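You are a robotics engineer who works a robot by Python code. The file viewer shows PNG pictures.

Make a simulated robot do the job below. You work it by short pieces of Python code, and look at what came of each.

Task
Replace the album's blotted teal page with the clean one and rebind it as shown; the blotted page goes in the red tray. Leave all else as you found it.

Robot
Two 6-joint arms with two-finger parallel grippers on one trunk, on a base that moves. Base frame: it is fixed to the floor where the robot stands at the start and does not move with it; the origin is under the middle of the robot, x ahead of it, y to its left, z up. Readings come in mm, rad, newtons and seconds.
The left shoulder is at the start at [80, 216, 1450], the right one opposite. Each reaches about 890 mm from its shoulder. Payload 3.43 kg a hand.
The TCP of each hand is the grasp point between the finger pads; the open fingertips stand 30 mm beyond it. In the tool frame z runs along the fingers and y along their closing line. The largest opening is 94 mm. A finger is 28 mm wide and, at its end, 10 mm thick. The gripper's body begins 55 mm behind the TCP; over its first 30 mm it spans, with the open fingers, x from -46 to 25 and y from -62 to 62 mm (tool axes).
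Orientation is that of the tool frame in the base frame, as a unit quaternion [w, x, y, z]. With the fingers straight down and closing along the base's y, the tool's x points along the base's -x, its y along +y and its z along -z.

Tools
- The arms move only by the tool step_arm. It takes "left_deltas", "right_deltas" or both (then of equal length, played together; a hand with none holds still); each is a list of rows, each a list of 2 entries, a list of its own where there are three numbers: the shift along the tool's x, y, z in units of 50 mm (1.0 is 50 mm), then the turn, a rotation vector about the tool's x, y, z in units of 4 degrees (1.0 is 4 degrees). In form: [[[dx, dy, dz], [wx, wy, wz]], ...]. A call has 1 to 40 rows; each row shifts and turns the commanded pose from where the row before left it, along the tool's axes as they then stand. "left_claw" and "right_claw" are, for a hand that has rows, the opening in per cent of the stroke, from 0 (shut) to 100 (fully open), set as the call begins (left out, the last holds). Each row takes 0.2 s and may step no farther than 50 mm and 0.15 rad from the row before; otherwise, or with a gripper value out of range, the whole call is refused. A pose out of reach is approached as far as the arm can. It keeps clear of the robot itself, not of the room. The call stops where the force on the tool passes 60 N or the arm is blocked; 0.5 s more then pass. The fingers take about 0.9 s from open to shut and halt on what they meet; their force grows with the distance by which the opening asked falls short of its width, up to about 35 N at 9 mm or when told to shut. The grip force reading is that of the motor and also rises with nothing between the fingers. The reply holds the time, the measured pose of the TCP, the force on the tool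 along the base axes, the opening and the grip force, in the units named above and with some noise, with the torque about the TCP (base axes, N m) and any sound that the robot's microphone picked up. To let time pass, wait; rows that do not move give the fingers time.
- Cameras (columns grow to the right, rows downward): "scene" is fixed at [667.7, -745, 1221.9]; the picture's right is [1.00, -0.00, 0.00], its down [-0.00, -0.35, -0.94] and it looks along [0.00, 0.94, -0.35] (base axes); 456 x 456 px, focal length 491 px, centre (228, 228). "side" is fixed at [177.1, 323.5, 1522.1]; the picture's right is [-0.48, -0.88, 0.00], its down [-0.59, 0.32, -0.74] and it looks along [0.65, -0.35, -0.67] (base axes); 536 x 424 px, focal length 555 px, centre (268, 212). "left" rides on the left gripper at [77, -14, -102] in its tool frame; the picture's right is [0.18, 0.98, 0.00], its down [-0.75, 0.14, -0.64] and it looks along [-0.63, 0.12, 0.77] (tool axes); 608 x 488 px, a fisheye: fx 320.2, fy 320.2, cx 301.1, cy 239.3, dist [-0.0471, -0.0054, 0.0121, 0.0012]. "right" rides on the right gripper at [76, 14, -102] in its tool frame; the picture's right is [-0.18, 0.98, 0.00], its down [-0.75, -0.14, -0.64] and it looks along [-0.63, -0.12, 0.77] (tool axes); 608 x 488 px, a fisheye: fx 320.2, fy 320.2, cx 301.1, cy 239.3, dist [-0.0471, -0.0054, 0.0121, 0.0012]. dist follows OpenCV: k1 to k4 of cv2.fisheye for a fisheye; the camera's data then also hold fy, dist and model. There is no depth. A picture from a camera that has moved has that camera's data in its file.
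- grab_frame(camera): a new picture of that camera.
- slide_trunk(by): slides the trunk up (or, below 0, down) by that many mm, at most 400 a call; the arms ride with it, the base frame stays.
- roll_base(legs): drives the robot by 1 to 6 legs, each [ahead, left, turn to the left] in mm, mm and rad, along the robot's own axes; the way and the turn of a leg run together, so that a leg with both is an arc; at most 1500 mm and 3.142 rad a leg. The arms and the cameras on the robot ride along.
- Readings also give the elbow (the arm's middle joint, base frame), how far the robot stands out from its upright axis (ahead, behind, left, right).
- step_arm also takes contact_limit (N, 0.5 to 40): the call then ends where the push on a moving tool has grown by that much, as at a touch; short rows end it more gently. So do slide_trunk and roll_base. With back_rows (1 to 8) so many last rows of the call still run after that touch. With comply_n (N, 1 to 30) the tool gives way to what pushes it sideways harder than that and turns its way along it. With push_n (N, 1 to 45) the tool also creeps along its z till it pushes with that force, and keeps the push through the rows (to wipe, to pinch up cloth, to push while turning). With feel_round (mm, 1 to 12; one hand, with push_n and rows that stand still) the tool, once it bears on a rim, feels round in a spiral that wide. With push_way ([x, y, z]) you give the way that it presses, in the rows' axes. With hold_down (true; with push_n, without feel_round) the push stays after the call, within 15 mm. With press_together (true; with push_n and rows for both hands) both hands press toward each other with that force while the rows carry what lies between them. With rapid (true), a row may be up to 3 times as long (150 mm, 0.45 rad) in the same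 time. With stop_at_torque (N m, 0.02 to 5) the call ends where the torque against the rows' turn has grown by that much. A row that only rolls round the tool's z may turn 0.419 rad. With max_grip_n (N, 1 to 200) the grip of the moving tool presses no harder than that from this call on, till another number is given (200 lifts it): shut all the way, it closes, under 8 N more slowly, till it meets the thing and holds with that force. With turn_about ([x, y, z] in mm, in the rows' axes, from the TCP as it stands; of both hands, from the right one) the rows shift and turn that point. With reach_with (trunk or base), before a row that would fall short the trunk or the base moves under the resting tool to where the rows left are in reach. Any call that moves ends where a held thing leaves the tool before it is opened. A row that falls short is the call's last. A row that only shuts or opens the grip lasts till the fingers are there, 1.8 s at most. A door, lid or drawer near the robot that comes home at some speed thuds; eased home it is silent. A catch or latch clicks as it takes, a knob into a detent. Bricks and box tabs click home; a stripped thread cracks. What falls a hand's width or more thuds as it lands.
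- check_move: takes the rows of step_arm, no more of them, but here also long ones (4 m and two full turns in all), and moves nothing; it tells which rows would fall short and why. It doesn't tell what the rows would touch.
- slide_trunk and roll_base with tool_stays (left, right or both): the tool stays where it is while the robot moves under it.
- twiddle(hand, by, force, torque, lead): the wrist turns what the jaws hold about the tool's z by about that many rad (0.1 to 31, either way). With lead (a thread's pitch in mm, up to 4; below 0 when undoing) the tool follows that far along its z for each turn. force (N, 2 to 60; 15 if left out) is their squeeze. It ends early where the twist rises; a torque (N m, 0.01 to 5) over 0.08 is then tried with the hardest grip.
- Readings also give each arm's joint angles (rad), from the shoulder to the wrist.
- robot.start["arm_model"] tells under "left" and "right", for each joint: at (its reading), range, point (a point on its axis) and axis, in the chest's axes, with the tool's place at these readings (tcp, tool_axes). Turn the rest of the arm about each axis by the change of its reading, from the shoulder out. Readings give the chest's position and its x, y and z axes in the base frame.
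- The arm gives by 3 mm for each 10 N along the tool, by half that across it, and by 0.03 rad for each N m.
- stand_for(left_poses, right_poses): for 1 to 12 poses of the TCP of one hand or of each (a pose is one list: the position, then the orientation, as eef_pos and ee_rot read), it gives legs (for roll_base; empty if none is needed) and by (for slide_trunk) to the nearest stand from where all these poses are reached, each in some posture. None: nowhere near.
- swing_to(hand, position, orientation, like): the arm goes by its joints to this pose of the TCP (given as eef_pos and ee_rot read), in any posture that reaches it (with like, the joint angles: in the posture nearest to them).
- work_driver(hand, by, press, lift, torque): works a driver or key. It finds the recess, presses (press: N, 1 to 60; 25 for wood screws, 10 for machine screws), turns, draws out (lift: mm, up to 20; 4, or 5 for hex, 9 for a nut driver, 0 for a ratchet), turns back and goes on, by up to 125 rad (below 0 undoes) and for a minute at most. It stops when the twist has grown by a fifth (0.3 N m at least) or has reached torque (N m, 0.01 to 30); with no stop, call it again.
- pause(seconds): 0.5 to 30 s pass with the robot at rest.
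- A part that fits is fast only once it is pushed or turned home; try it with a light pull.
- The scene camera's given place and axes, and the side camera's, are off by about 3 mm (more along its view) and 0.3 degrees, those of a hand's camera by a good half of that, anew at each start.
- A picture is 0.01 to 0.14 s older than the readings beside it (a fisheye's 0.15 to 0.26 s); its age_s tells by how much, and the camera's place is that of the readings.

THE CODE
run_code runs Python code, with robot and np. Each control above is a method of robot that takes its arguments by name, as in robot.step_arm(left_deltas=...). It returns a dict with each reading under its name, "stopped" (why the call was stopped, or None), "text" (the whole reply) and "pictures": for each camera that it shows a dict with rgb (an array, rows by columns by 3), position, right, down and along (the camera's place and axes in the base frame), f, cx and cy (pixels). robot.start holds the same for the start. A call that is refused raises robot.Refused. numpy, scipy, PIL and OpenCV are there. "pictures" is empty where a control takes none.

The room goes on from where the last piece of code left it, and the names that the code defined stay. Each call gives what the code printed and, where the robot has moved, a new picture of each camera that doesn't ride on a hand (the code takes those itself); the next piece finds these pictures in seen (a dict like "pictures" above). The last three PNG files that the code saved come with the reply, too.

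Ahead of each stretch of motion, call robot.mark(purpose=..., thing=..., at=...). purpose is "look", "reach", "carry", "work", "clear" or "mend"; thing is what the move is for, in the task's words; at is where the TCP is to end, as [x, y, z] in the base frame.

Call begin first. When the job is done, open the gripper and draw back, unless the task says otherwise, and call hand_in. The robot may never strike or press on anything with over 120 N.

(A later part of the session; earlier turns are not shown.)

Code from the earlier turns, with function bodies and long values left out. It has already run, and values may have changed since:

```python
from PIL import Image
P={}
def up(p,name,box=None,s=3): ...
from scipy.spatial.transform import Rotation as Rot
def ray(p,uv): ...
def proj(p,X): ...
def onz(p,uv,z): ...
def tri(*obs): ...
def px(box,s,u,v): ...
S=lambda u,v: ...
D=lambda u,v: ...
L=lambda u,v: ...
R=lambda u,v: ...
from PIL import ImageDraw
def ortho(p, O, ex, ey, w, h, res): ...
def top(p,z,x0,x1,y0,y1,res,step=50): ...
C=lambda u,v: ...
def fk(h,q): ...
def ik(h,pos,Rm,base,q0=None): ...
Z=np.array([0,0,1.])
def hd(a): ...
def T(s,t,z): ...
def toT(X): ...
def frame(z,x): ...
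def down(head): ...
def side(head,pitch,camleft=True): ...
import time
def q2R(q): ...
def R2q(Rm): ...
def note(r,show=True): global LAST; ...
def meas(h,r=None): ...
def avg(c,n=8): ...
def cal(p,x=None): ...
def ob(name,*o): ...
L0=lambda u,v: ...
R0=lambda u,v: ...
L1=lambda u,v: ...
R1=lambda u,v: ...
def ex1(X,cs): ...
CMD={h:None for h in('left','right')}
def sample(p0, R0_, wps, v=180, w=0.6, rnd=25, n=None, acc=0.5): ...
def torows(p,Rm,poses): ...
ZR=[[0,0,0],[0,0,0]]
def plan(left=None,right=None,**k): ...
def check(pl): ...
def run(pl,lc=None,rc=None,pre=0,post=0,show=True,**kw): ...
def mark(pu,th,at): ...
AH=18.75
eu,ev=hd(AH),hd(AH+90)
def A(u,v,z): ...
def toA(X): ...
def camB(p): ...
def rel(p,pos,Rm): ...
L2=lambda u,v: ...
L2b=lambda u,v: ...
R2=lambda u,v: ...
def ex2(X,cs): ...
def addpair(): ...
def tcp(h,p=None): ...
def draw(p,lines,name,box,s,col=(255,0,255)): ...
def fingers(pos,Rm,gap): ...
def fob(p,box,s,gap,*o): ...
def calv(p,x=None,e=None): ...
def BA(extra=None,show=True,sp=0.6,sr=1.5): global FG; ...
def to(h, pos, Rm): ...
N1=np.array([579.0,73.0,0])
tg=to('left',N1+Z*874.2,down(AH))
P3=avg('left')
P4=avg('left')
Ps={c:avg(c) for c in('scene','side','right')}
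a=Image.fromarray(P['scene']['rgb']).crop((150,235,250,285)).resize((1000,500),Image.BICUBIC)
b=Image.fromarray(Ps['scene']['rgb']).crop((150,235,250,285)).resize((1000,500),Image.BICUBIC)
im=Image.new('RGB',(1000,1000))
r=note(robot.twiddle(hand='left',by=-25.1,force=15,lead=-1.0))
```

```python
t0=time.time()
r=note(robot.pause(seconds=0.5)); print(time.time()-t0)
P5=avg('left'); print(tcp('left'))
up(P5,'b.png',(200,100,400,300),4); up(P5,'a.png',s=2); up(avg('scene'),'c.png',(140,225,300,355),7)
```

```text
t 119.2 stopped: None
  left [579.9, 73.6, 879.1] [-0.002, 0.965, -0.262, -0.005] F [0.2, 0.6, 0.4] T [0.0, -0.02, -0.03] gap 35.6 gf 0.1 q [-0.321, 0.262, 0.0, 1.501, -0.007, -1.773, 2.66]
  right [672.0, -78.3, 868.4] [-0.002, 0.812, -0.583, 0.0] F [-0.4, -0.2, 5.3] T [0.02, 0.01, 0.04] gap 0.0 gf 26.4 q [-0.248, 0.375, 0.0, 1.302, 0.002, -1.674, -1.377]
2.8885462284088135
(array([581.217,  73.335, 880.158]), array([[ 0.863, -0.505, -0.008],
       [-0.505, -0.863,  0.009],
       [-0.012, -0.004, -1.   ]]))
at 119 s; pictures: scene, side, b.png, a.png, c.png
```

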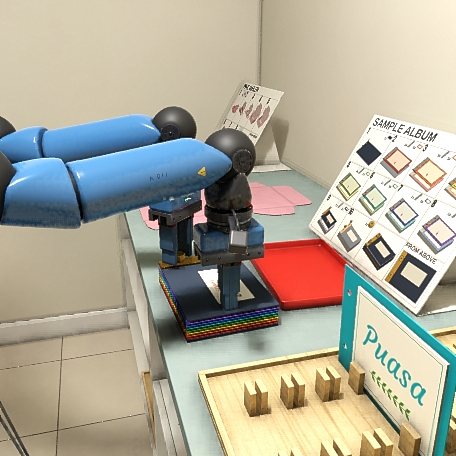

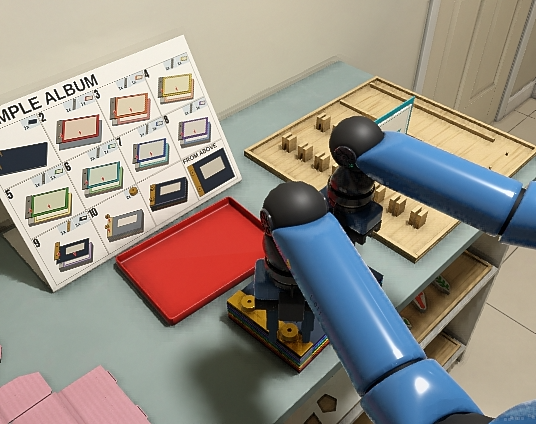

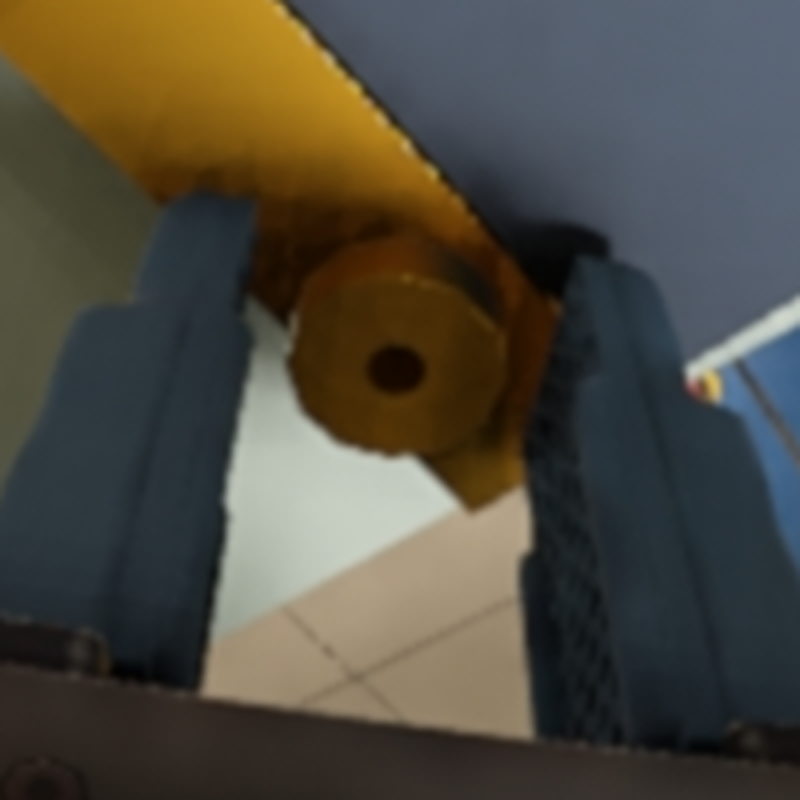

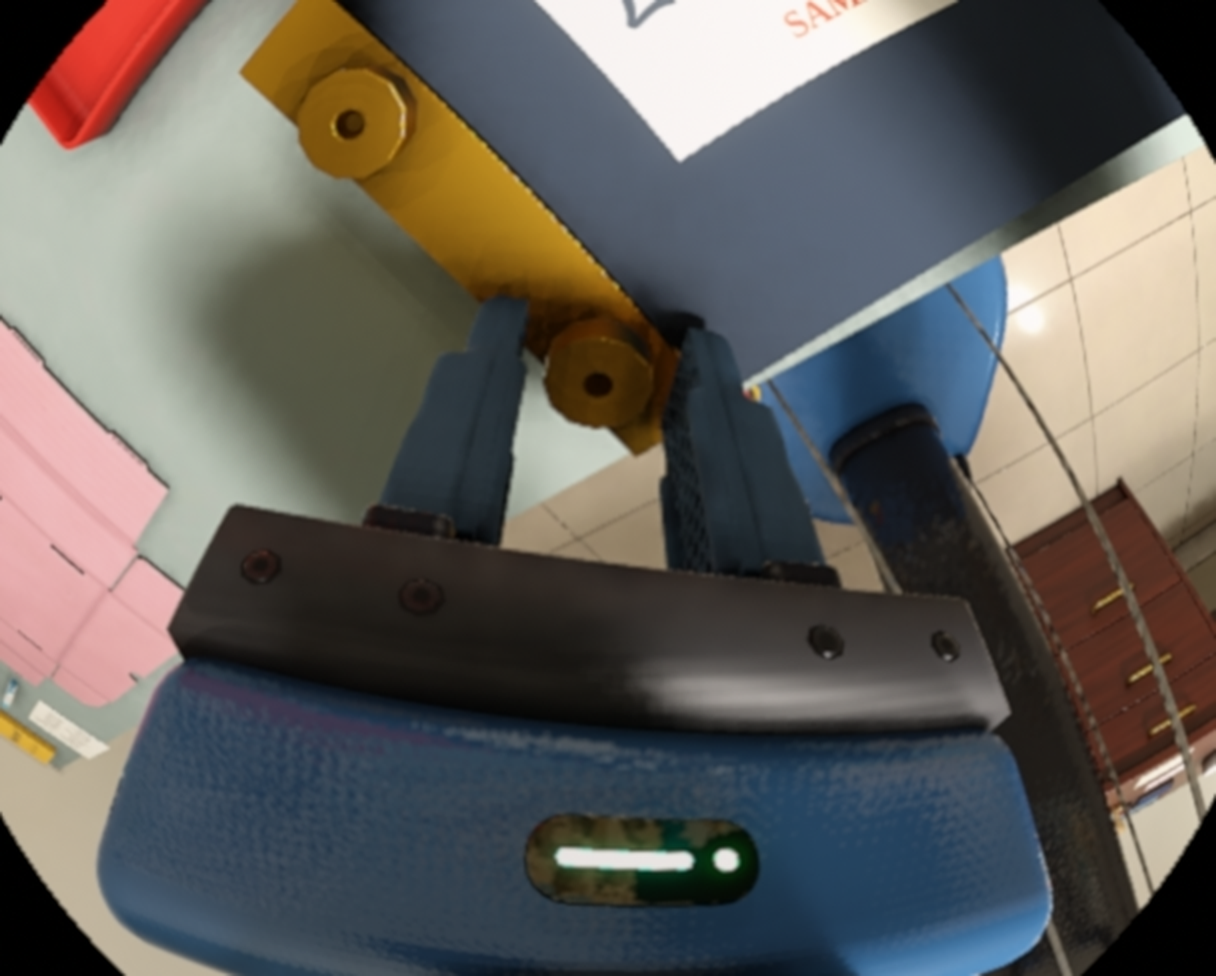

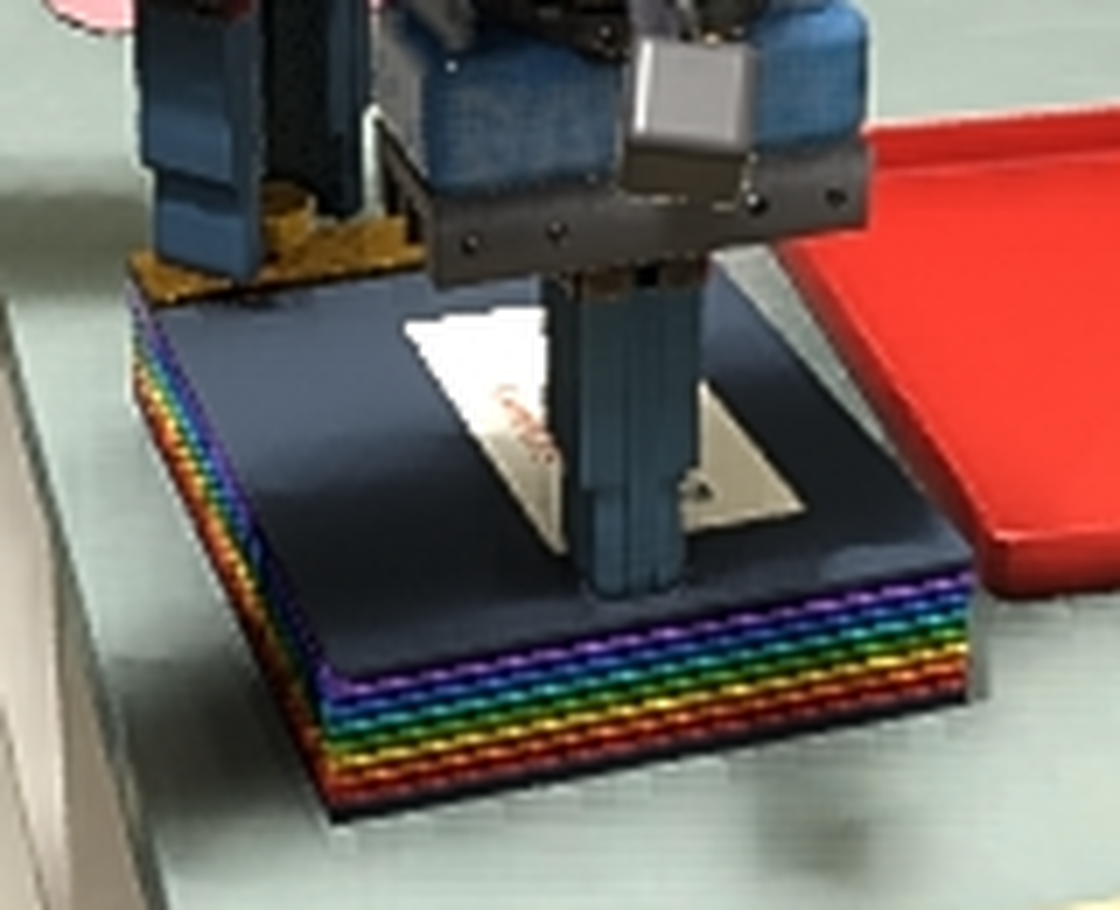

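```python
c5=cal(P5)
print('n2',onz(c5,px((0,0),2,350,124),855.1),'label',onz(c5,px((0,0),2,681,161),839),'bar corners',onz(c5,px((0,0),2,240,73),842.4),onz(c5,px((200,100),4,473,514),842.4))
print(tri((c5,px((200,100),4,397,369)),(cal(avg('side')),(289.5,329))))
for z in(856,858,860,862): print(z,onz(c5,px((200,100),4,397,369),z))
up(avg('side'),'a.png',(220,260,340,380),8)
```

```text
n2 [657.307  99.569 855.1  ] label [619.955  40.228 839.   ] bar corners [684.934 124.4   842.4  ] [545.671  75.244 842.4  ]
(array([580.4,  72.9, 858.3]), [[1.6, 0.2], [-0.5, 0.0]])
856 [579.455  74.072 856.   ]
858 [580.623  73.621 858.   ]
860 [581.79  73.17 860.  ]
862 [582.958  72.719 862.   ]
at 119 s; pictures: a.png
```

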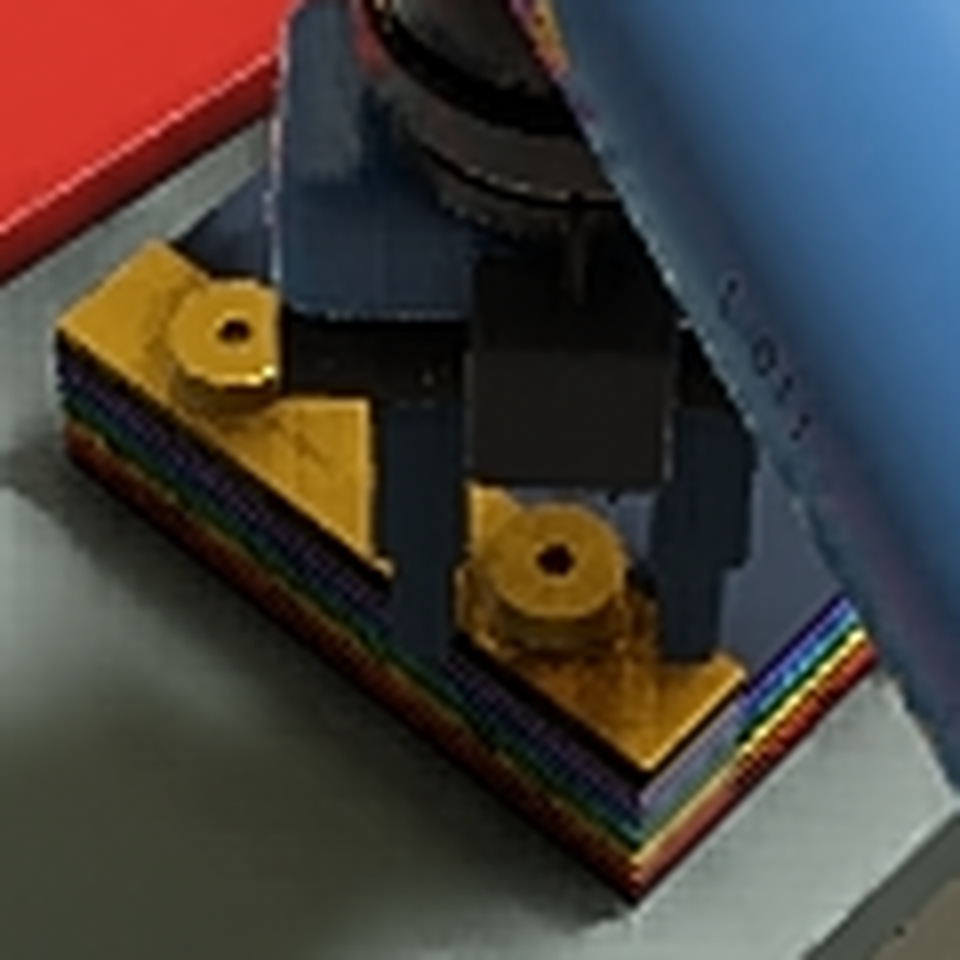

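```python
Ps5=avg('side')
D5=lambda u,v:(Ps5,px((220,260),8,u,v)); L5=lambda u,v:(P5,px((0,0),2,u,v)); L5b=lambda u,v:(P5,px((200,100),4,u,v))
ob('n2',D5(234,331),L5(350,124)); ob('lNL',L5(681,161)); ob('bNo',L5b(473,514),D5(647,768)); ob('bNi',D5(744,672)); ob('bFo',L5(240,73),D5(54,324)); ob('bFi',D5(159,241))
ob('n1b',D5(555,559),L5b(397,369))
L3=lambda u,v:(P3,px((200,100),4,u,v)); ob('bNi',L3(331,62)); ob('bNo',L3(580,107)); ob('n1',L3(391,398))
BA(ex2,sp=0.8,sr=2.5)
```

```text
scene [-0.29  0.47 -0.42 -4.32  4.99 -2.06] [1.71 1.63 2.38 2.05 2.03 2.74]
side [ 0.43  0.71  5.57 -3.59 -2.53 -0.67] [1.7  1.86 2.57 2.1  1.95 2.28]
left [ 1.46  1.89  0.51  0.71 -0.34 -3.01] [0.35 0.51 0.76 2.2  2.02 2.05]
right [ 0.5  -0.61  5.28 -2.62 -2.87  0.51] [0.45 0.6  0.77 3.27 2.62 1.66]
FG [13.656 29.661  1.648]
[-0.2  1.3  0.2  0.   0.   0.1]
[ 1.   0.1 -0.  -0.7 -4.6 -2. ]
[ 1.1 -0.8  0.2 -1.7 -1.7 -0.7]
[ 0.8 -0.2  0.1 -0.4  0.3  2.5]
[ 0.3  0.5  0.1 -0.6 -1.2  0.3]
[-0.8  0.2 -1.5 -0.5  2.6 -0.9]
[-1.9 -0.1  0.1 -0.4  1.5 -2.7]
[-0.7 -0.4  0.2 -0.9  0.3  1.6]
bFi [691.7  97.6 842.3] [0.8 0.7 0.7] [0.5, 0.4, 0.2, 0.5]
bFo [683.1 124.8 841.3] [0.8 0.7 1.1] [0.0, 0.0]
bNi [552.3  49.5 842.4] [0.6 0.5 0.7] [0.6, 0.7, 0.7, 0.7, 0.2, 0.4, 0.5]
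bNo [543.2  75.6 842.3] [0.6 0.5 0.7] [0.5, 0.1, 0.8, 0.6, 0.2, 0.6, 0.2]
botFR [750.1 -73.7 800.3] [0.9 0.8 1. ] [0.1, 0.4]
botNR [ 611.4 -121.5  800.3] [0.8 0.6 0.9] [0.2, 0.3, 0.5, 0.3]
cFR [749.8 -74.  838.3] [0.8 0.6 0.6] [0.1, 0.1, 0.1, 0.4, 0.4, 0.4]
cNR [ 611.1 -121.2  838.2] [0.7 0.5 0.6] [0.6, 0.2, 0.9, 0.2, 1.0, 0.3, 0.2]
cTL [ 829.3 -212.   942.4] [1.1 1.1 1. ] [0.2, 0.3]
cTR [ 873.1 -367.5  941.7] [1.3 1.3 1.1] [0.1, 0.3]
lFL [674.9  60.1 838.8] [0.8 0.6 0.6] [0.2, 0.3, 0.2, 0.0]
lFR [713.6 -54.3 838.9] [0.8 0.5 0.6] [0.4, 0.7, 0.3, 0.6, 0.3, 0.2]
lNL [617.4  40.1 838.7] [0.7 0.5 0.6] [0.4, 0.7, 0.6, 0.1, 0.1, 0.1, 0.3]
lNR [656.3 -74.2 838.6] [0.7 0.5 0.5] [0.4, 0.1, 0.1, 0.1, 0.4, 0.2]
n1 [579.7  73.4 854.8] [0.6 0.5 0.7] [1.1, 0.3, 0.4, 0.5, 0.5, 1.5]
n1b [579.2  73.5 859.5] [0.7 0.5 0.9] [0.3, 0.1]
n2 [655.2  99.6 854.8] [0.7 0.5 0.7] [0.2, 0.2, 0.1, 0.1, 0.5, 0.2, 0.1]
pBL [ 824.6 -174.5  808.4] [1.1 0.8 1. ] [0.3, 0.2, 0.2]
pHB [ 827.4 -188.7  841. ] [1.1 0.8 1. ] [0.1, 0.3, 0.1]
pHT [ 826.1 -188.4  920.6] [1.1 1.  0.9] [0.0, 0.1]
pTL [ 821.2 -174.8  954.1] [1.  1.1 0.9] [0.0, 0.1]
rackC [ 631.6 -207.7  812.4] [0.8 0.7 1.1] [0.8, 0.2, 2.5, 0.1]
[-0.3  0.3  0.  -4.1  0.5 -0.5 -0.7  0.7 -0.7 -0.2  0.3  1.1  0.2 -0.1 -0.  -0.6  0.5  0.9 -0.1 -0.1 -0.  -0.5]
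at 119 s; pictures: none, as the robot has not moved
```

```python
def tw(**k):
    t0=time.time(); r=note(robot.twiddle(**k)); print([l for l in r['text'].split('\n') if not l.startswith(('left_','right_','chest','trunk','robot','stands'))],'wall',round(time.time()-t0)); return r
r=tw(hand='left',by=-12.5,force=15,lead=-1.0)
P6=avg('left'); print(tcp('left')[0])
up(P6,'b.png',(200,100,400,300),4); up(avg('side'),'a.png',(220,260,340,380),8)
```

```text
t 136.1 stopped: it has come off its thread and is still held
  left [582.3, 74.3, 884.8] [-0.003, 0.965, -0.262, -0.004] F [-0.3, 0.0, -0.6] T [0.0, -0.02, -0.01] gap 22.7 gf 14.2 q [-0.319, 0.265, 0.0, 1.513, -0.007, -1.787, 2.658]
  right [672.3, -78.2, 868.4] [-0.003, 0.812, -0.584, 0.001] F [-0.5, 0.3, 4.0] T [0.03, 0.01, -0.01] gap 0.0 gf 26.5 q [-0.248, 0.375, 0.0, 1.302, 0.002, -1.672, -1.375]
['clock: 136.1', 'fingers rolled: -3.142', 'strokes: 2', 'stopped: it has come off its thread and is still held'] wall 116
[583.229  73.733 885.723]
at 136 s; pictures: scene, side, b.png, a.png
```

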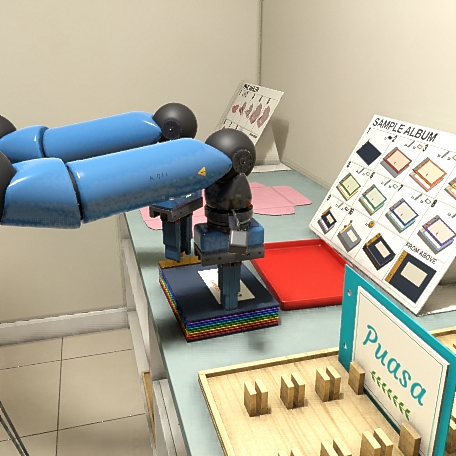

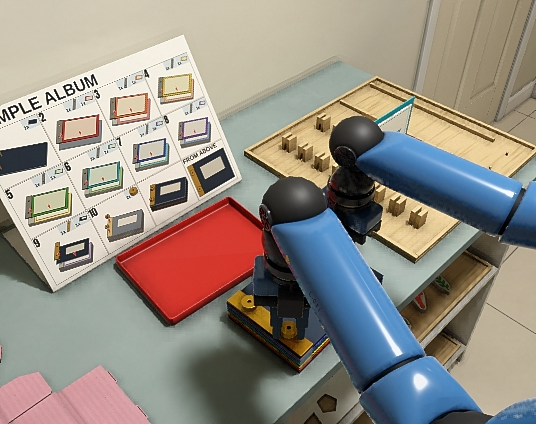

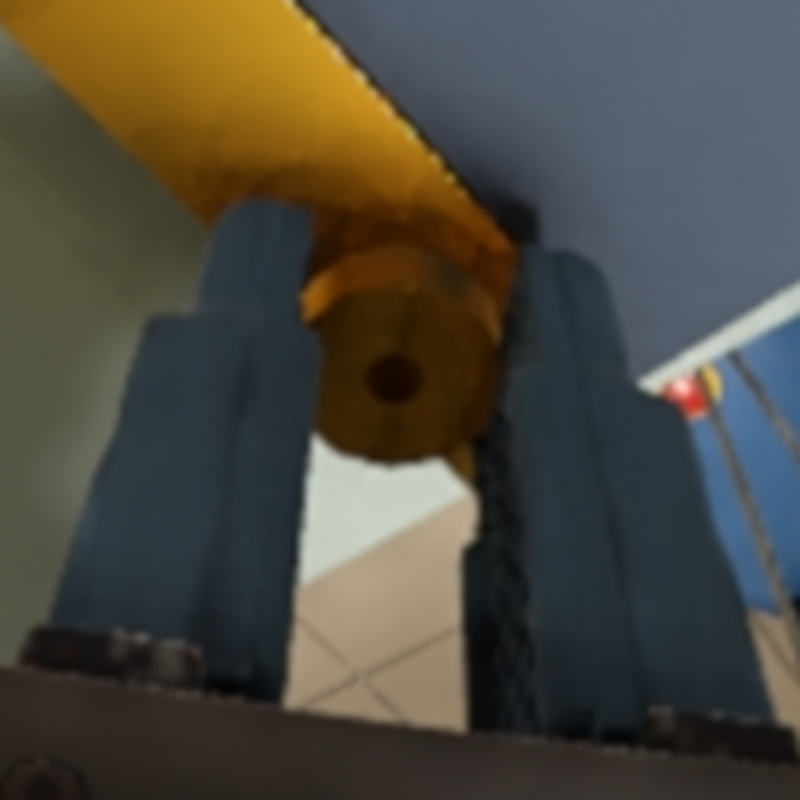

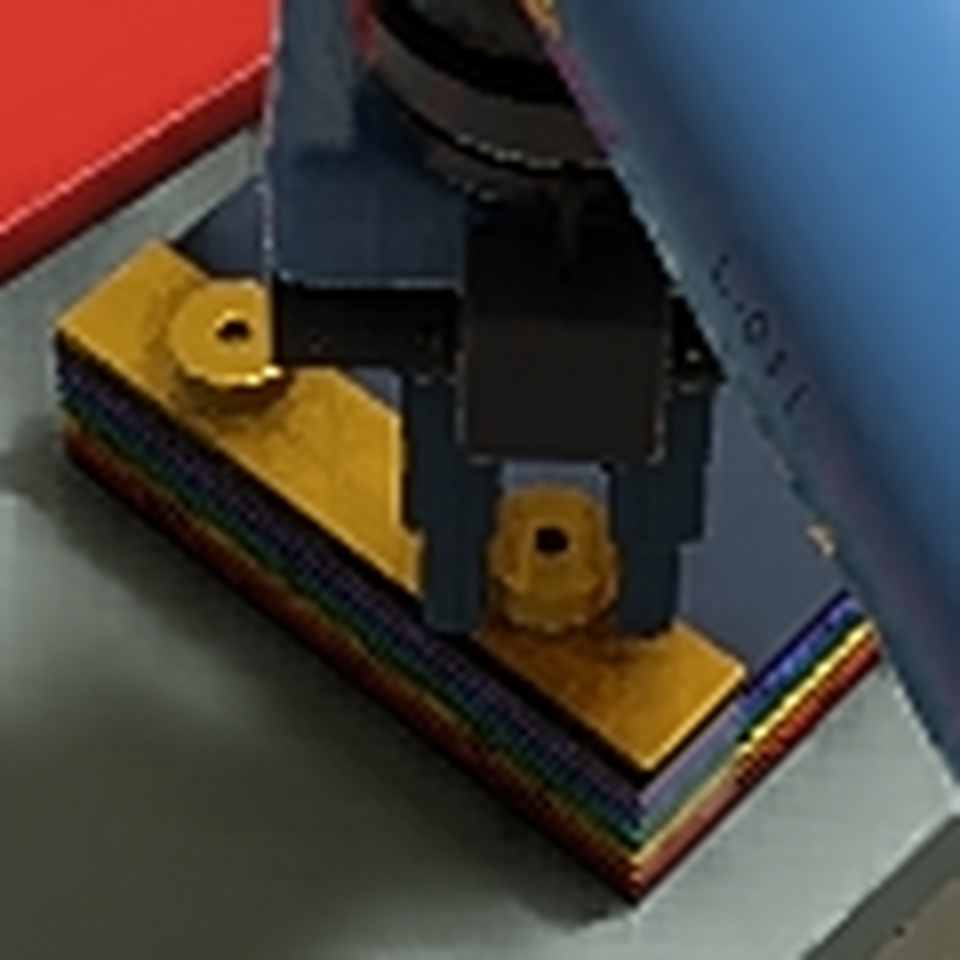

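```python
def intool(p,uv,x=None,z=None,y=None):
    pos,Rm=tcp(p['cam'],p); o,d=ray(cal(p),uv); o=Rm.T@(o-pos); d=Rm.T@d
    k,val=(0,x) if x is not None else ((1,y) if y is not None else (2,z))
    return o+d*(val-o[k])/d[k]
print(intool(P6,px((200,100),4,393,377),x=0),intool(P3,px((200,100),4,391,398),x=0))
TZ=800.3
CMD['left']=meas('left')
NP1=T(138,125,0); NP2=T(184,125,0)
p0,R0_=CMD['left']
mark('carry',"album's near nut",NP1+Z*832)
pl=plan(left=[(p0+Z*18,R0_),(NP1+Z*900,down(AH-25)),(NP1+Z*838,down(AH))],v=150,w=0.7,rnd=20); check(pl)
r=run(pl)
P7=avg('left'); print(tcp('left')[0])
up(P7,'a.png',s=2)
```

```text
[ 0.    -0.381 19.288] [ 0.    -0.559 14.886]
every row is in reach
t 141.7 stopped: None
  left [627.2 158.7 837.3] err [-2.4  1.4 -0.7] [-4. -3.  2.] F [0.1, -0.8, -1.6] T [0.03, 0.03, -0.04] gap 22.2 gf 34.1 q [-0.14  0.42  0.    1.14  0.   -1.56  0.2 ]
["left joints allow a turn about the tool's z of: [3.142, -2.793]"]
[627.817 158.352 836.81 ]
at 142 s; pictures: scene, side, a.png
```

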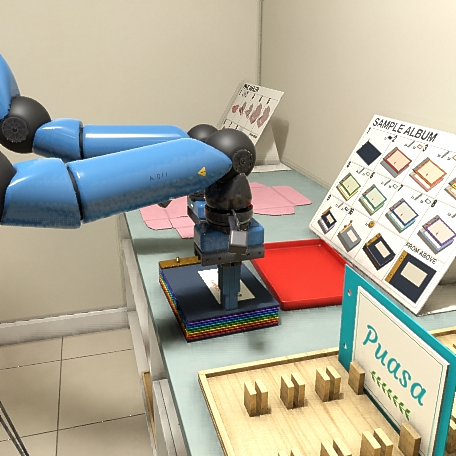

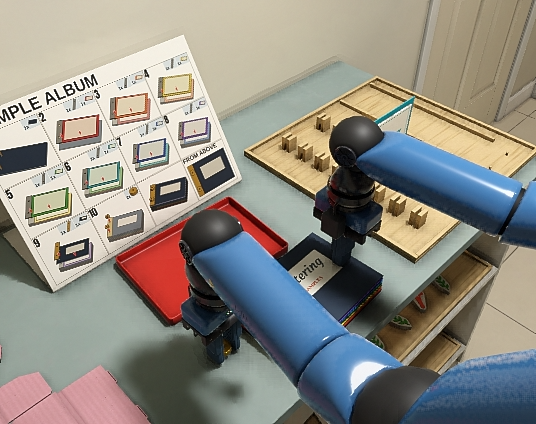

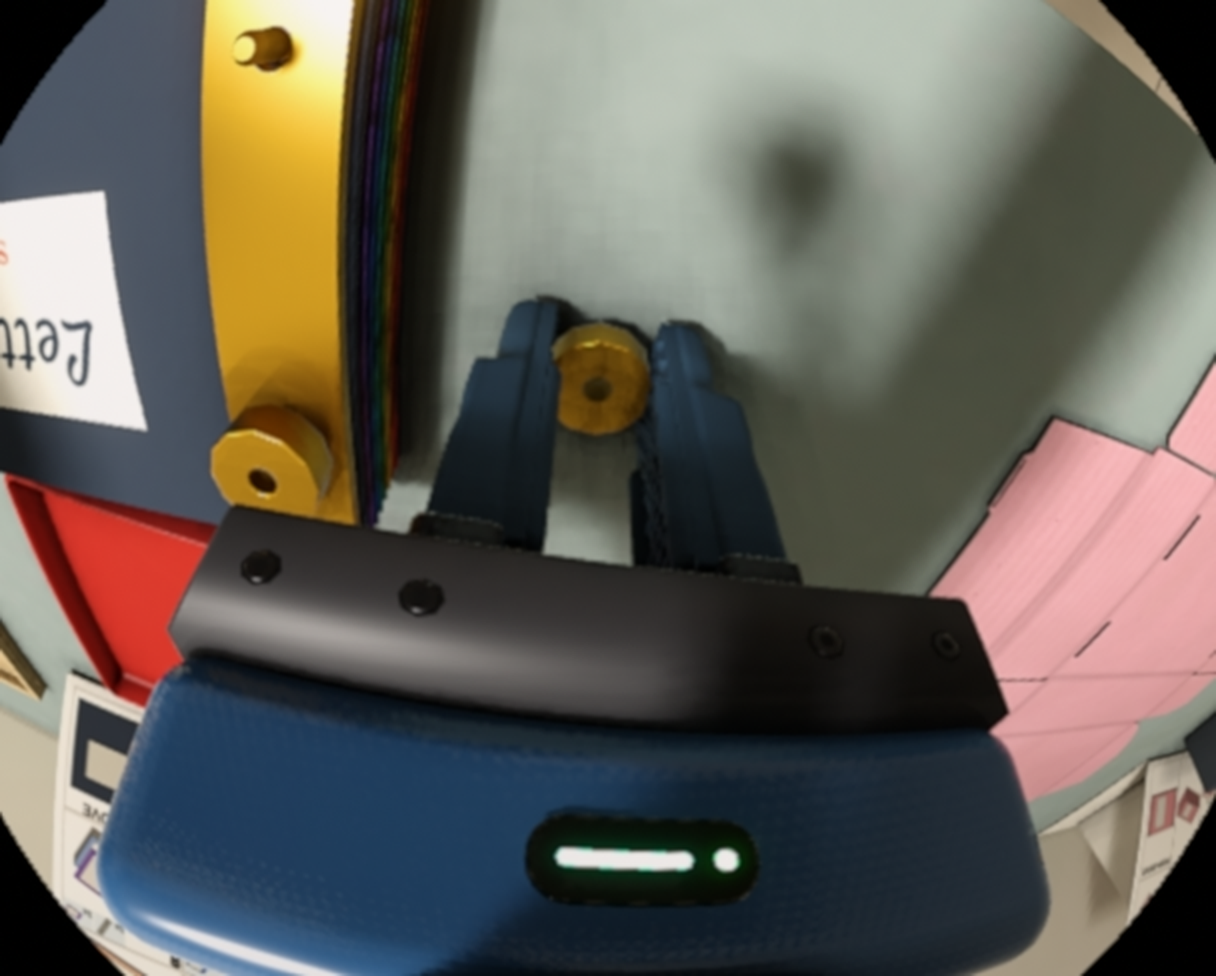

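```python
p,Rm=CMD['left']
r=run(plan(left=[(p-Z*9,Rm)],v=15,acc=0.2),contact_limit=2.5)
print(tcp('left')[0]); NP1r=tcp('left')[0].copy()
mark('clear',"album's near nut",NP1+Z*900)
N2=np.array([655.0,99.5,0])
p,Rm=CMD['left']
r=run({'left':[CMD['left']]*2},lc=36,show=False)
mark('reach',"album's far nut",N2+Z*890)
r=run(plan(left=[(p+Z*66,down(AH)),(N2+Z*900,down(AH)),(N2+Z*890,down(AH))],v=150,rnd=20))
P8=avg('left'); print(tcp('left')[0])
up(P8,'a.png',s=2); up(P7,'b.png',(95,0,215,70),9)
```

```text
t 143.2 stopped: stopped in row 4 (left hand): the force on the tool changed by as much as was asked; the commanded pose now lies on the row's line, as far along as the tool got
  left [627.8 157.3 831.1] err [-1.8 -0.   2.1] [-4. -3.  0.] F [0.0, 0.3, -0.1] T [0.0, 0.03, 0.03] gap 22.2 gf 33.7 q [-0.14  0.42  0.    1.12  0.   -1.54  0.2 ]
["left joints allow a turn about the tool's z of: [3.142, -2.793]", "stopped in row 4 (left hand): the force on the tool changed by as much as was asked; the commanded pose now lies on the row's line, as far along as the tool got"]
[627.455 158.196 831.548]
t 144.2 stopped: None
["left joints allow a turn about the tool's z of: [3.142, -2.793]"]
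t 146.1 stopped: None
  left [656.9  97.8 890.7] err [ 1.9 -1.7  0.7] [7. 7. 2.] F [-0.6, -0.2, 0.1] T [-0.02, 0.0, 0.01] gap 36.1 gf 0.0 q [-0.27  0.49  0.    1.18 -0.01 -1.68  0.32]
["left joints allow a turn about the tool's z of: [3.316, -2.618]"]
[656.142  97.791 890.173]
at 146 s; pictures: scene, side, a.png, b.png
```

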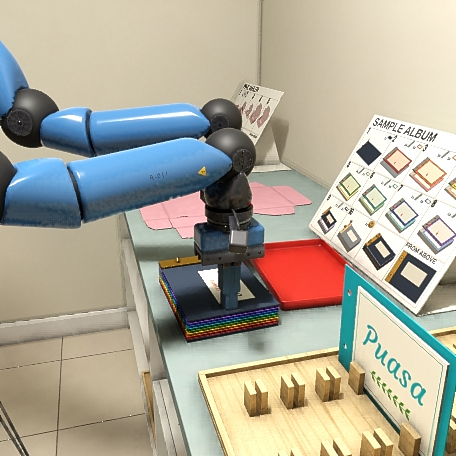

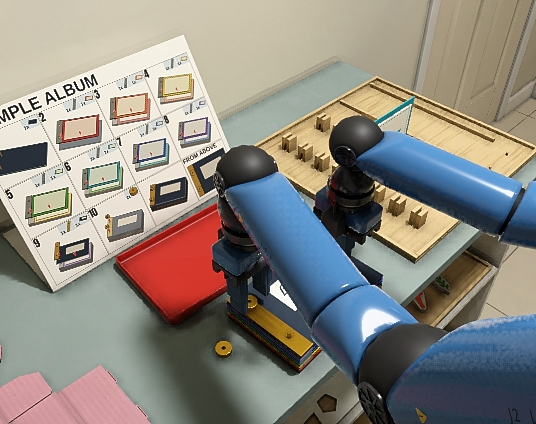

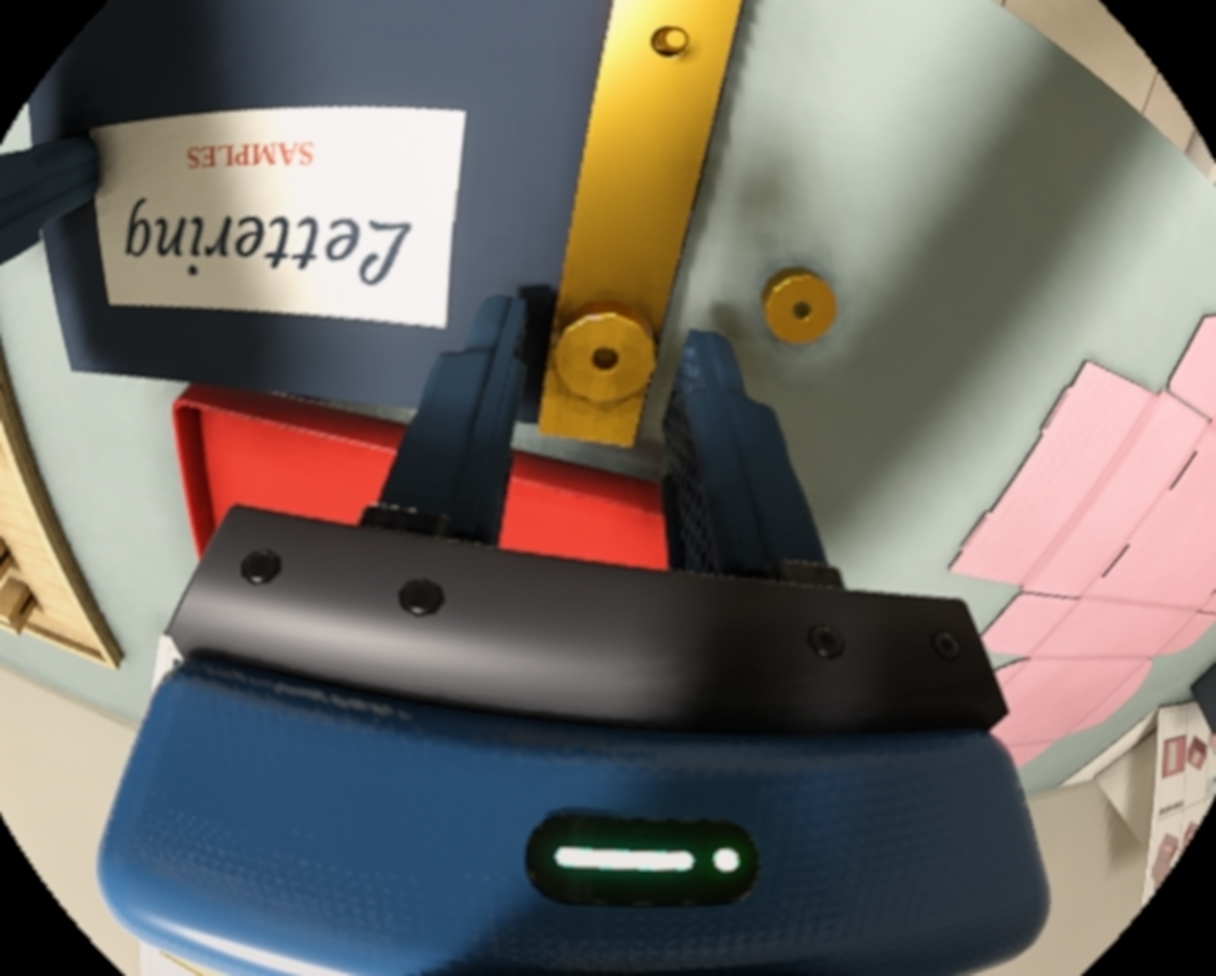

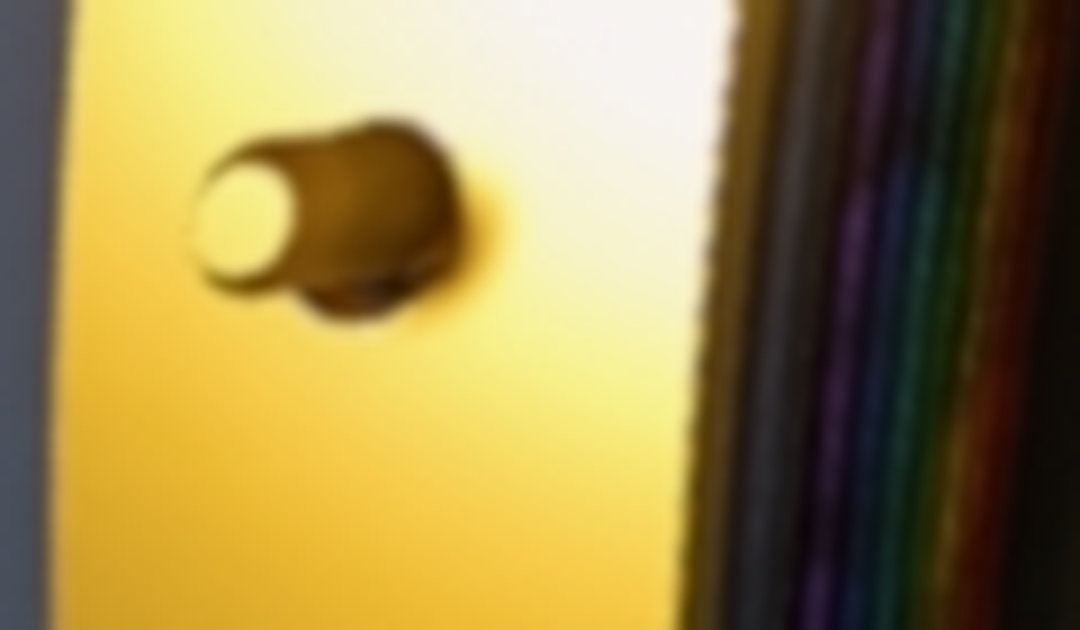

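```python
def atop(p,z,u0,u1,v0,v1,res,step=10,grid=True,O=None):
    # picture of a level plane in album axes: u up, v to the left
    im=Image.fromarray(ortho(p,A(u1,v1,z),-ev,-eu,v1-v0,u1-u0,res)); d=ImageDraw.Draw(im)
    if grid:
        for u in np.arange(np.ceil(u0/step)*step,u1+.1,step):
            y=(u1-u)/res; d.line([(0,y),(12,y)],fill=(255,0,255)); d.text((14,y-5),str(int(u)),fill=(255,0,255))
            for v in np.arange(np.ceil(v0/step)*step,v1+.1,step):
                x=(v1-v)/res; d.line([(x-3,y),(x+3,y)],fill=(255,0,255)); d.line([(x,y-3),(x,y+3)],fill=(255,0,255))
        for v in np.arange(np.ceil(v0/step)*step,v1+.1,step):
            x=(v1-v)/res; d.text((x-6,2),str(int(v)),fill=(255,0,255))
    return im
def hcat(*ims):
    im=Image.new('RGB',(sum(i.width for i in ims),max(i.height for i in ims))); x=0
    for i in ims: im.paste(i,(x,0)); x+=i.width
    return im
def vcat(*ims):
    im=Image.new('RGB',(max(i.width for i in ims),sum(i.height for i in ims))); y=0
    for i in ims: im.paste(i,(0,y)); y+=i.height
    return im
c8=cal(P8)
hcat(atop(c8,842.3,20,50,-30,0,.05,5),atop(c8,854.8,100,130,-30,0,.05,5)).save('a.png')
print(toA(c8['position']),toA(tcp('left')[0]))
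print('post tip',tri((cal(P7),px((95,0),9,243,218)),(c8,px((0,0),2,675,38))))
print('hole',tri((cal(P7),px((95,0),9,368,220)),(c8,px((0,0),2,670,42))))
```

```text
[ 42.5 -28.6 992.9] [116.3 -15.2 890.2]
post tip (array([580.8,  73.9, 852.1]), [[-0.0, -0.0], [-0.0, 0.0]])
hole (array([581.6,  74.3, 843.1]), [[0.0, 0.2], [0.0, -0.2]])
at 146 s; pictures: a.png
```

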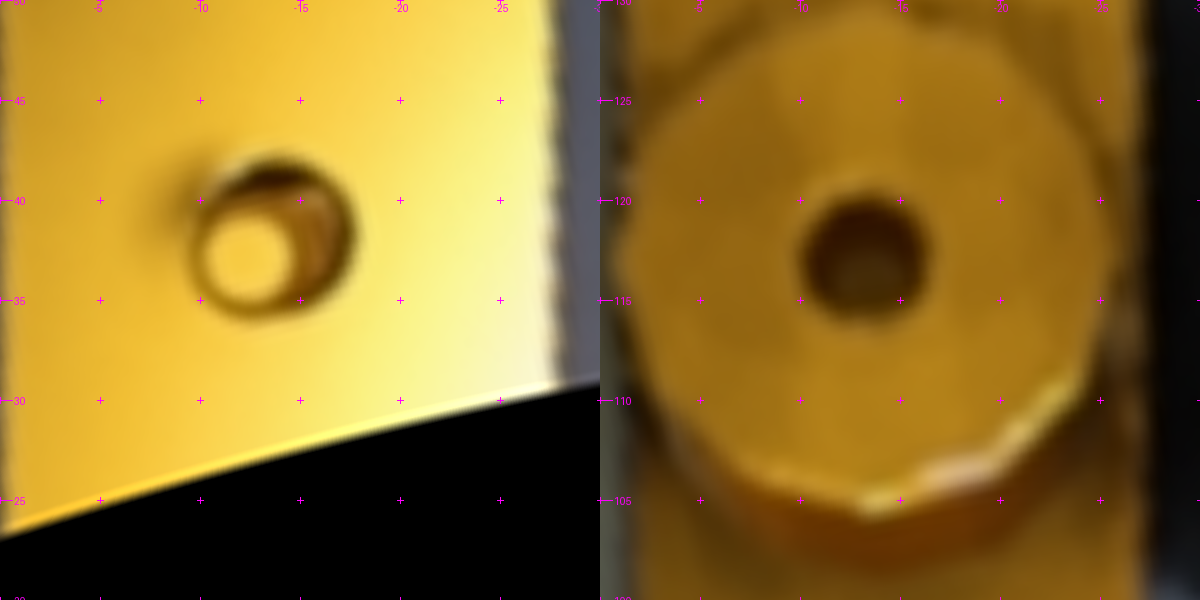

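```python
def run(pl,lc=None,rc=None,pre=0,post=0,show=True,learn=0.3,**kw):
    a={h+'_deltas':[ZR]*pre+torows(*CMD[h],pl[h])+[ZR]*post for h in pl}
    if lc is not None: a['left_claw']=float(np.clip(lc/94*100,0,100))
    if rc is not None: a['right_claw']=float(np.clip(rc/94*100,0,100))
    t0=time.time(); r=note(robot.step_arm(**a,**kw),False)
    print('t',r['clock'],'wall',round(time.time()-t0),'stopped:',r['stopped'])
    for h in pl:
        p,Rm=meas(h); tgt=pl[h][-1]
        if r['stopped']:
            ps=[CMD[h]]+list(pl[h]); best=None
            for i in range(len(ps)-1):
                for f in np.linspace(0,1,21):
                    q=ps[i][0]*(1-f)+ps[i+1][0]*f; d=np.linalg.norm(q-p)
                    if best is None or d<best[0]: best=(d,q,i,f)
            _,q,i,f=best; tgt=(q,ps[i][1]@Rot.from_rotvec(f*Rot.from_matrix(ps[i][1].T@ps[i+1][1]).as_rotvec()).as_matrix())
        e=p-tgt[0]; er=Rot.from_matrix(Rm@tgt[1].T).as_rotvec()
        if show: print(' ',h,p,'A',toA(p),'err',e.round(1),(er*1000).round(0),'F',r.get(h+'_mean force',r[h+'_ft_force']),'T',r[h+'_wrist_torque'],'gap',r[h+'_finger_gap'],'gf',r[h+'_gripper_force'],'q',np.round(r[h+'_joint angles'],2))
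        CMD[h]=tgt
    ex=[l for l in r['text'].split('\n') if not any(l.startswith(k) for k in('clock','left_','right_','trunk','robot x','stands','chest','left joints','right joints','stopped'))]
    if ex: print(ex)
    return r
def rebase(h,f=0.5):
    # shift my record of the commanded pose toward the readings (no motion)
    p,Rm=meas(h); c,Rc=CMD[h]
    CMD[h]=(c+f*(p-c),Rot.from_rotvec(f*Rot.from_matrix(Rm@Rc.T).as_rotvec()).as_matrix()@Rc)
rebase('left',0.5)
p,Rm=CMD['left']
tg=p+0.5*eu+2.2*ev-Z*16
r=run(plan(left=[(tg+Z*8,down(AH)),(tg,down(AH))],v=50,rnd=4))
mark('work','album (hold it steady)',A(73,-188,868))
r=run({'right':[CMD['right']]*2},push_n=15,hold_down=True)
p9=avg('left'); up(p9,'b.png',(200,100,400,300),4)
mark('work',"album's far nut (unscrew)",N2+Z*875)
r=tw(hand='left',by=-3.14,force=20,torque=0.6,lead=-1.0)
up(avg('left'),'a.png',(200,100,400,300),4)
```

```text
t 147.4 wall 11 stopped: None
  left [655.  101.9 873.8] A [116.6 -10.9 873.8] err [-0.7  1.  -0.6] [-2. -0.  2.] F [0.1, -0.9, 0.2] T [-0.03, 0.01, -0.01] gap 36.1 gf 0.0 q [-0.26  0.49  0.    1.14  0.   -1.62  0.32]
t 148.1 wall 7 stopped: None
  right [672.7 -79.1 868.5] A [  75.1 -188.   868.5] err [1.  1.9 0.3] [ 6. -2. -2.] F [-0.25, -0.83, 8.77] T [0.06, 0.04, 0.07] gap 0.0 gf 26.5 q [-0.25  0.38  0.    1.29  0.   -1.66 -1.38]
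t 170.0 stopped: None
  left [655.4, 101.4, 874.1] [0.002, -0.167, 0.986, 0.001] F [0.3, -0.6, -0.2] T [-0.03, 0.01, -0.03] gap 37.5 gf 0.0 q [-0.258, 0.49, 0.0, 1.134, -0.002, -1.623, 0.325]
  right [673.7, -78.2, 867.5] [-0.006, 0.812, -0.584, 0.0] F [-1.1, -1.1, 14.8] T [0.09, 0.04, 0.06] gap 0.0 gf 26.3 q [-0.248, 0.379, 0.0, 1.292, 0.003, -1.66, -1.377]
['clock: 170.0', 'fingers rolled: -3.142', 'strokes: 3'] wall 192
at 170 s; pictures: scene, side, b.png, a.png
```

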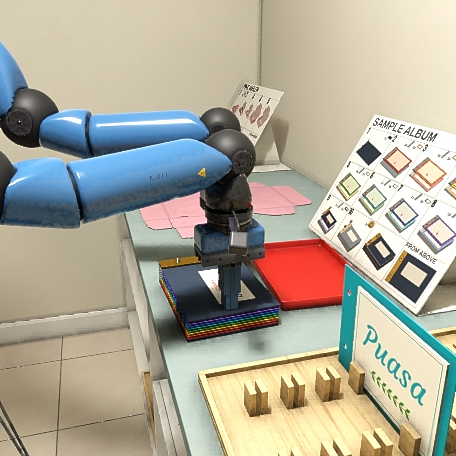

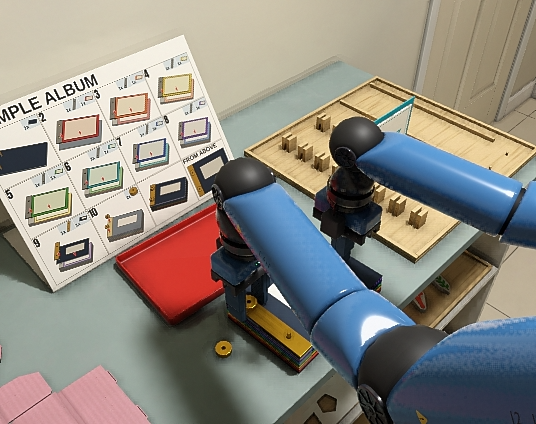

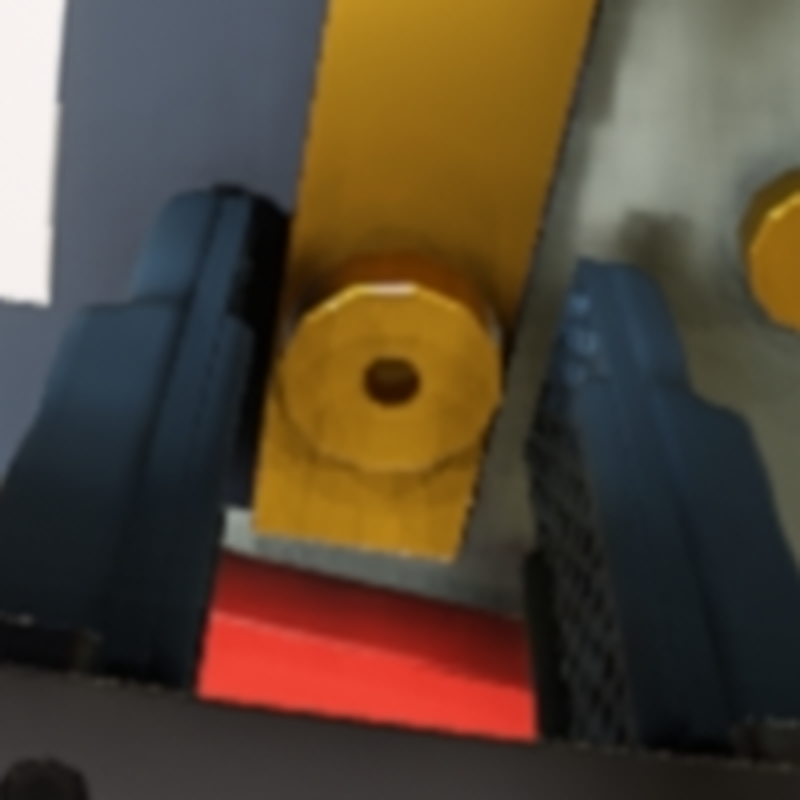

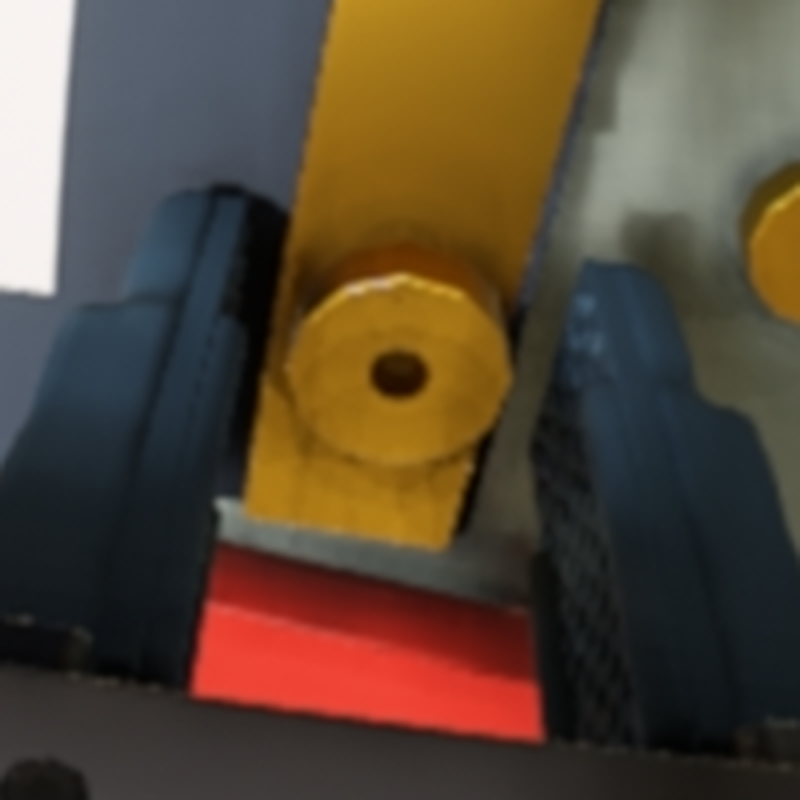

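```python
r=tw(hand='left',by=-12.56,force=15,lead=-1.0)
up(avg('left'),'a.png',(200,100,400,300),4)
```

```text
t 227.5 stopped: None
  left [656.3, 101.0, 877.3] [0.007, -0.164, 0.986, 0.004] F [-0.2, -0.6, 0.2] T [0.0, 0.01, -0.02] gap 35.5 gf 0.0 q [-0.262, 0.483, 0.0, 1.155, -0.009, -1.628, 0.321]
  right [673.7, -77.7, 867.5] [-0.007, 0.812, -0.584, 0.0] F [0.6, -0.1, 15.0] T [0.06, 0.03, -0.04] gap 0.0 gf 26.4 q [-0.248, 0.379, 0.0, 1.292, 0.005, -1.66, -1.375]
['clock: 227.5', 'fingers rolled: -12.566', 'strokes: 6'] wall 390
at 228 s; pictures: scene, side, a.png
```

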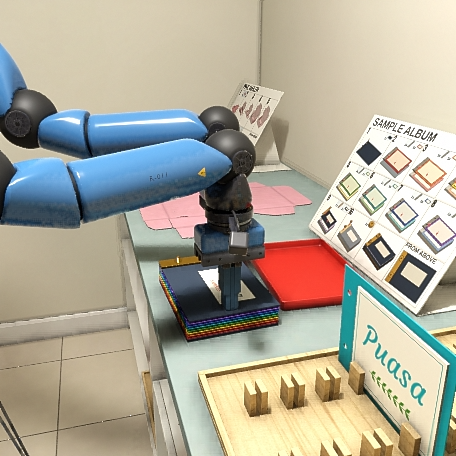

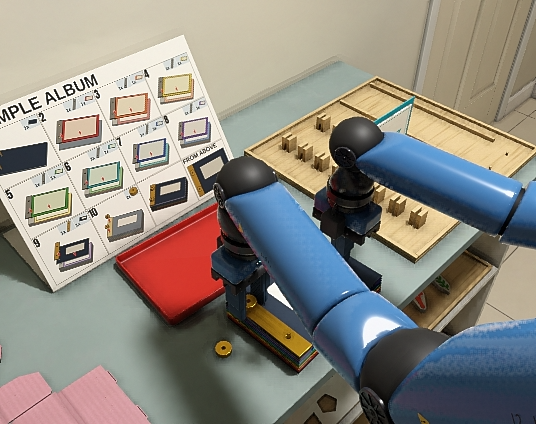

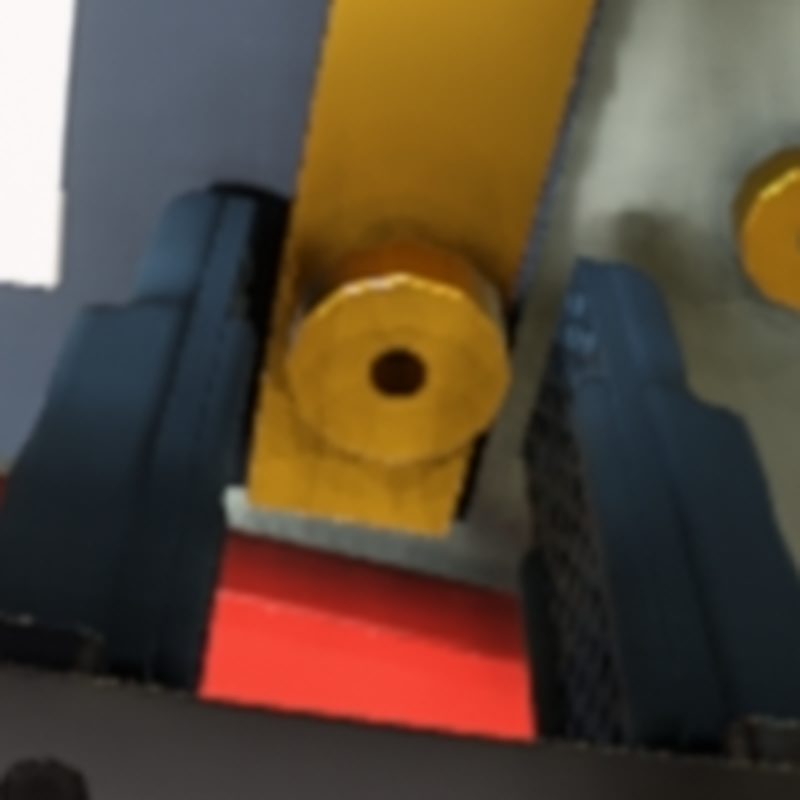

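```python
r=tw(hand='left',by=-13.6,force=15,lead=-1.0)
P10=avg('left');up(P10,'a.png',(200,100,400,300),4)
```

```text
t 272.8 stopped: it has come off its thread and is still held
  left [654.6, 102.5, 884.3] [-0.003, 0.964, -0.265, 0.002] F [0.3, 0.3, -1.1] T [0.01, 0.0, -0.01] gap 22.3 gf 13.4 q [-0.258, 0.487, 0.0, 1.173, -0.005, -1.655, 2.592]
  right [673.7, -77.7, 867.5] [-0.007, 0.812, -0.584, 0.0] F [0.5, 0.0, 14.1] T [0.1, 0.02, 0.0] gap 0.0 gf 26.5 q [-0.248, 0.379, 0.0, 1.292, 0.005, -1.66, -1.375]
['clock: 272.8', 'fingers rolled: -11.694', 'strokes: 5', 'stopped: it has come off its thread and is still held'] wall 305
at 273 s; pictures: scene, side, a.png
```

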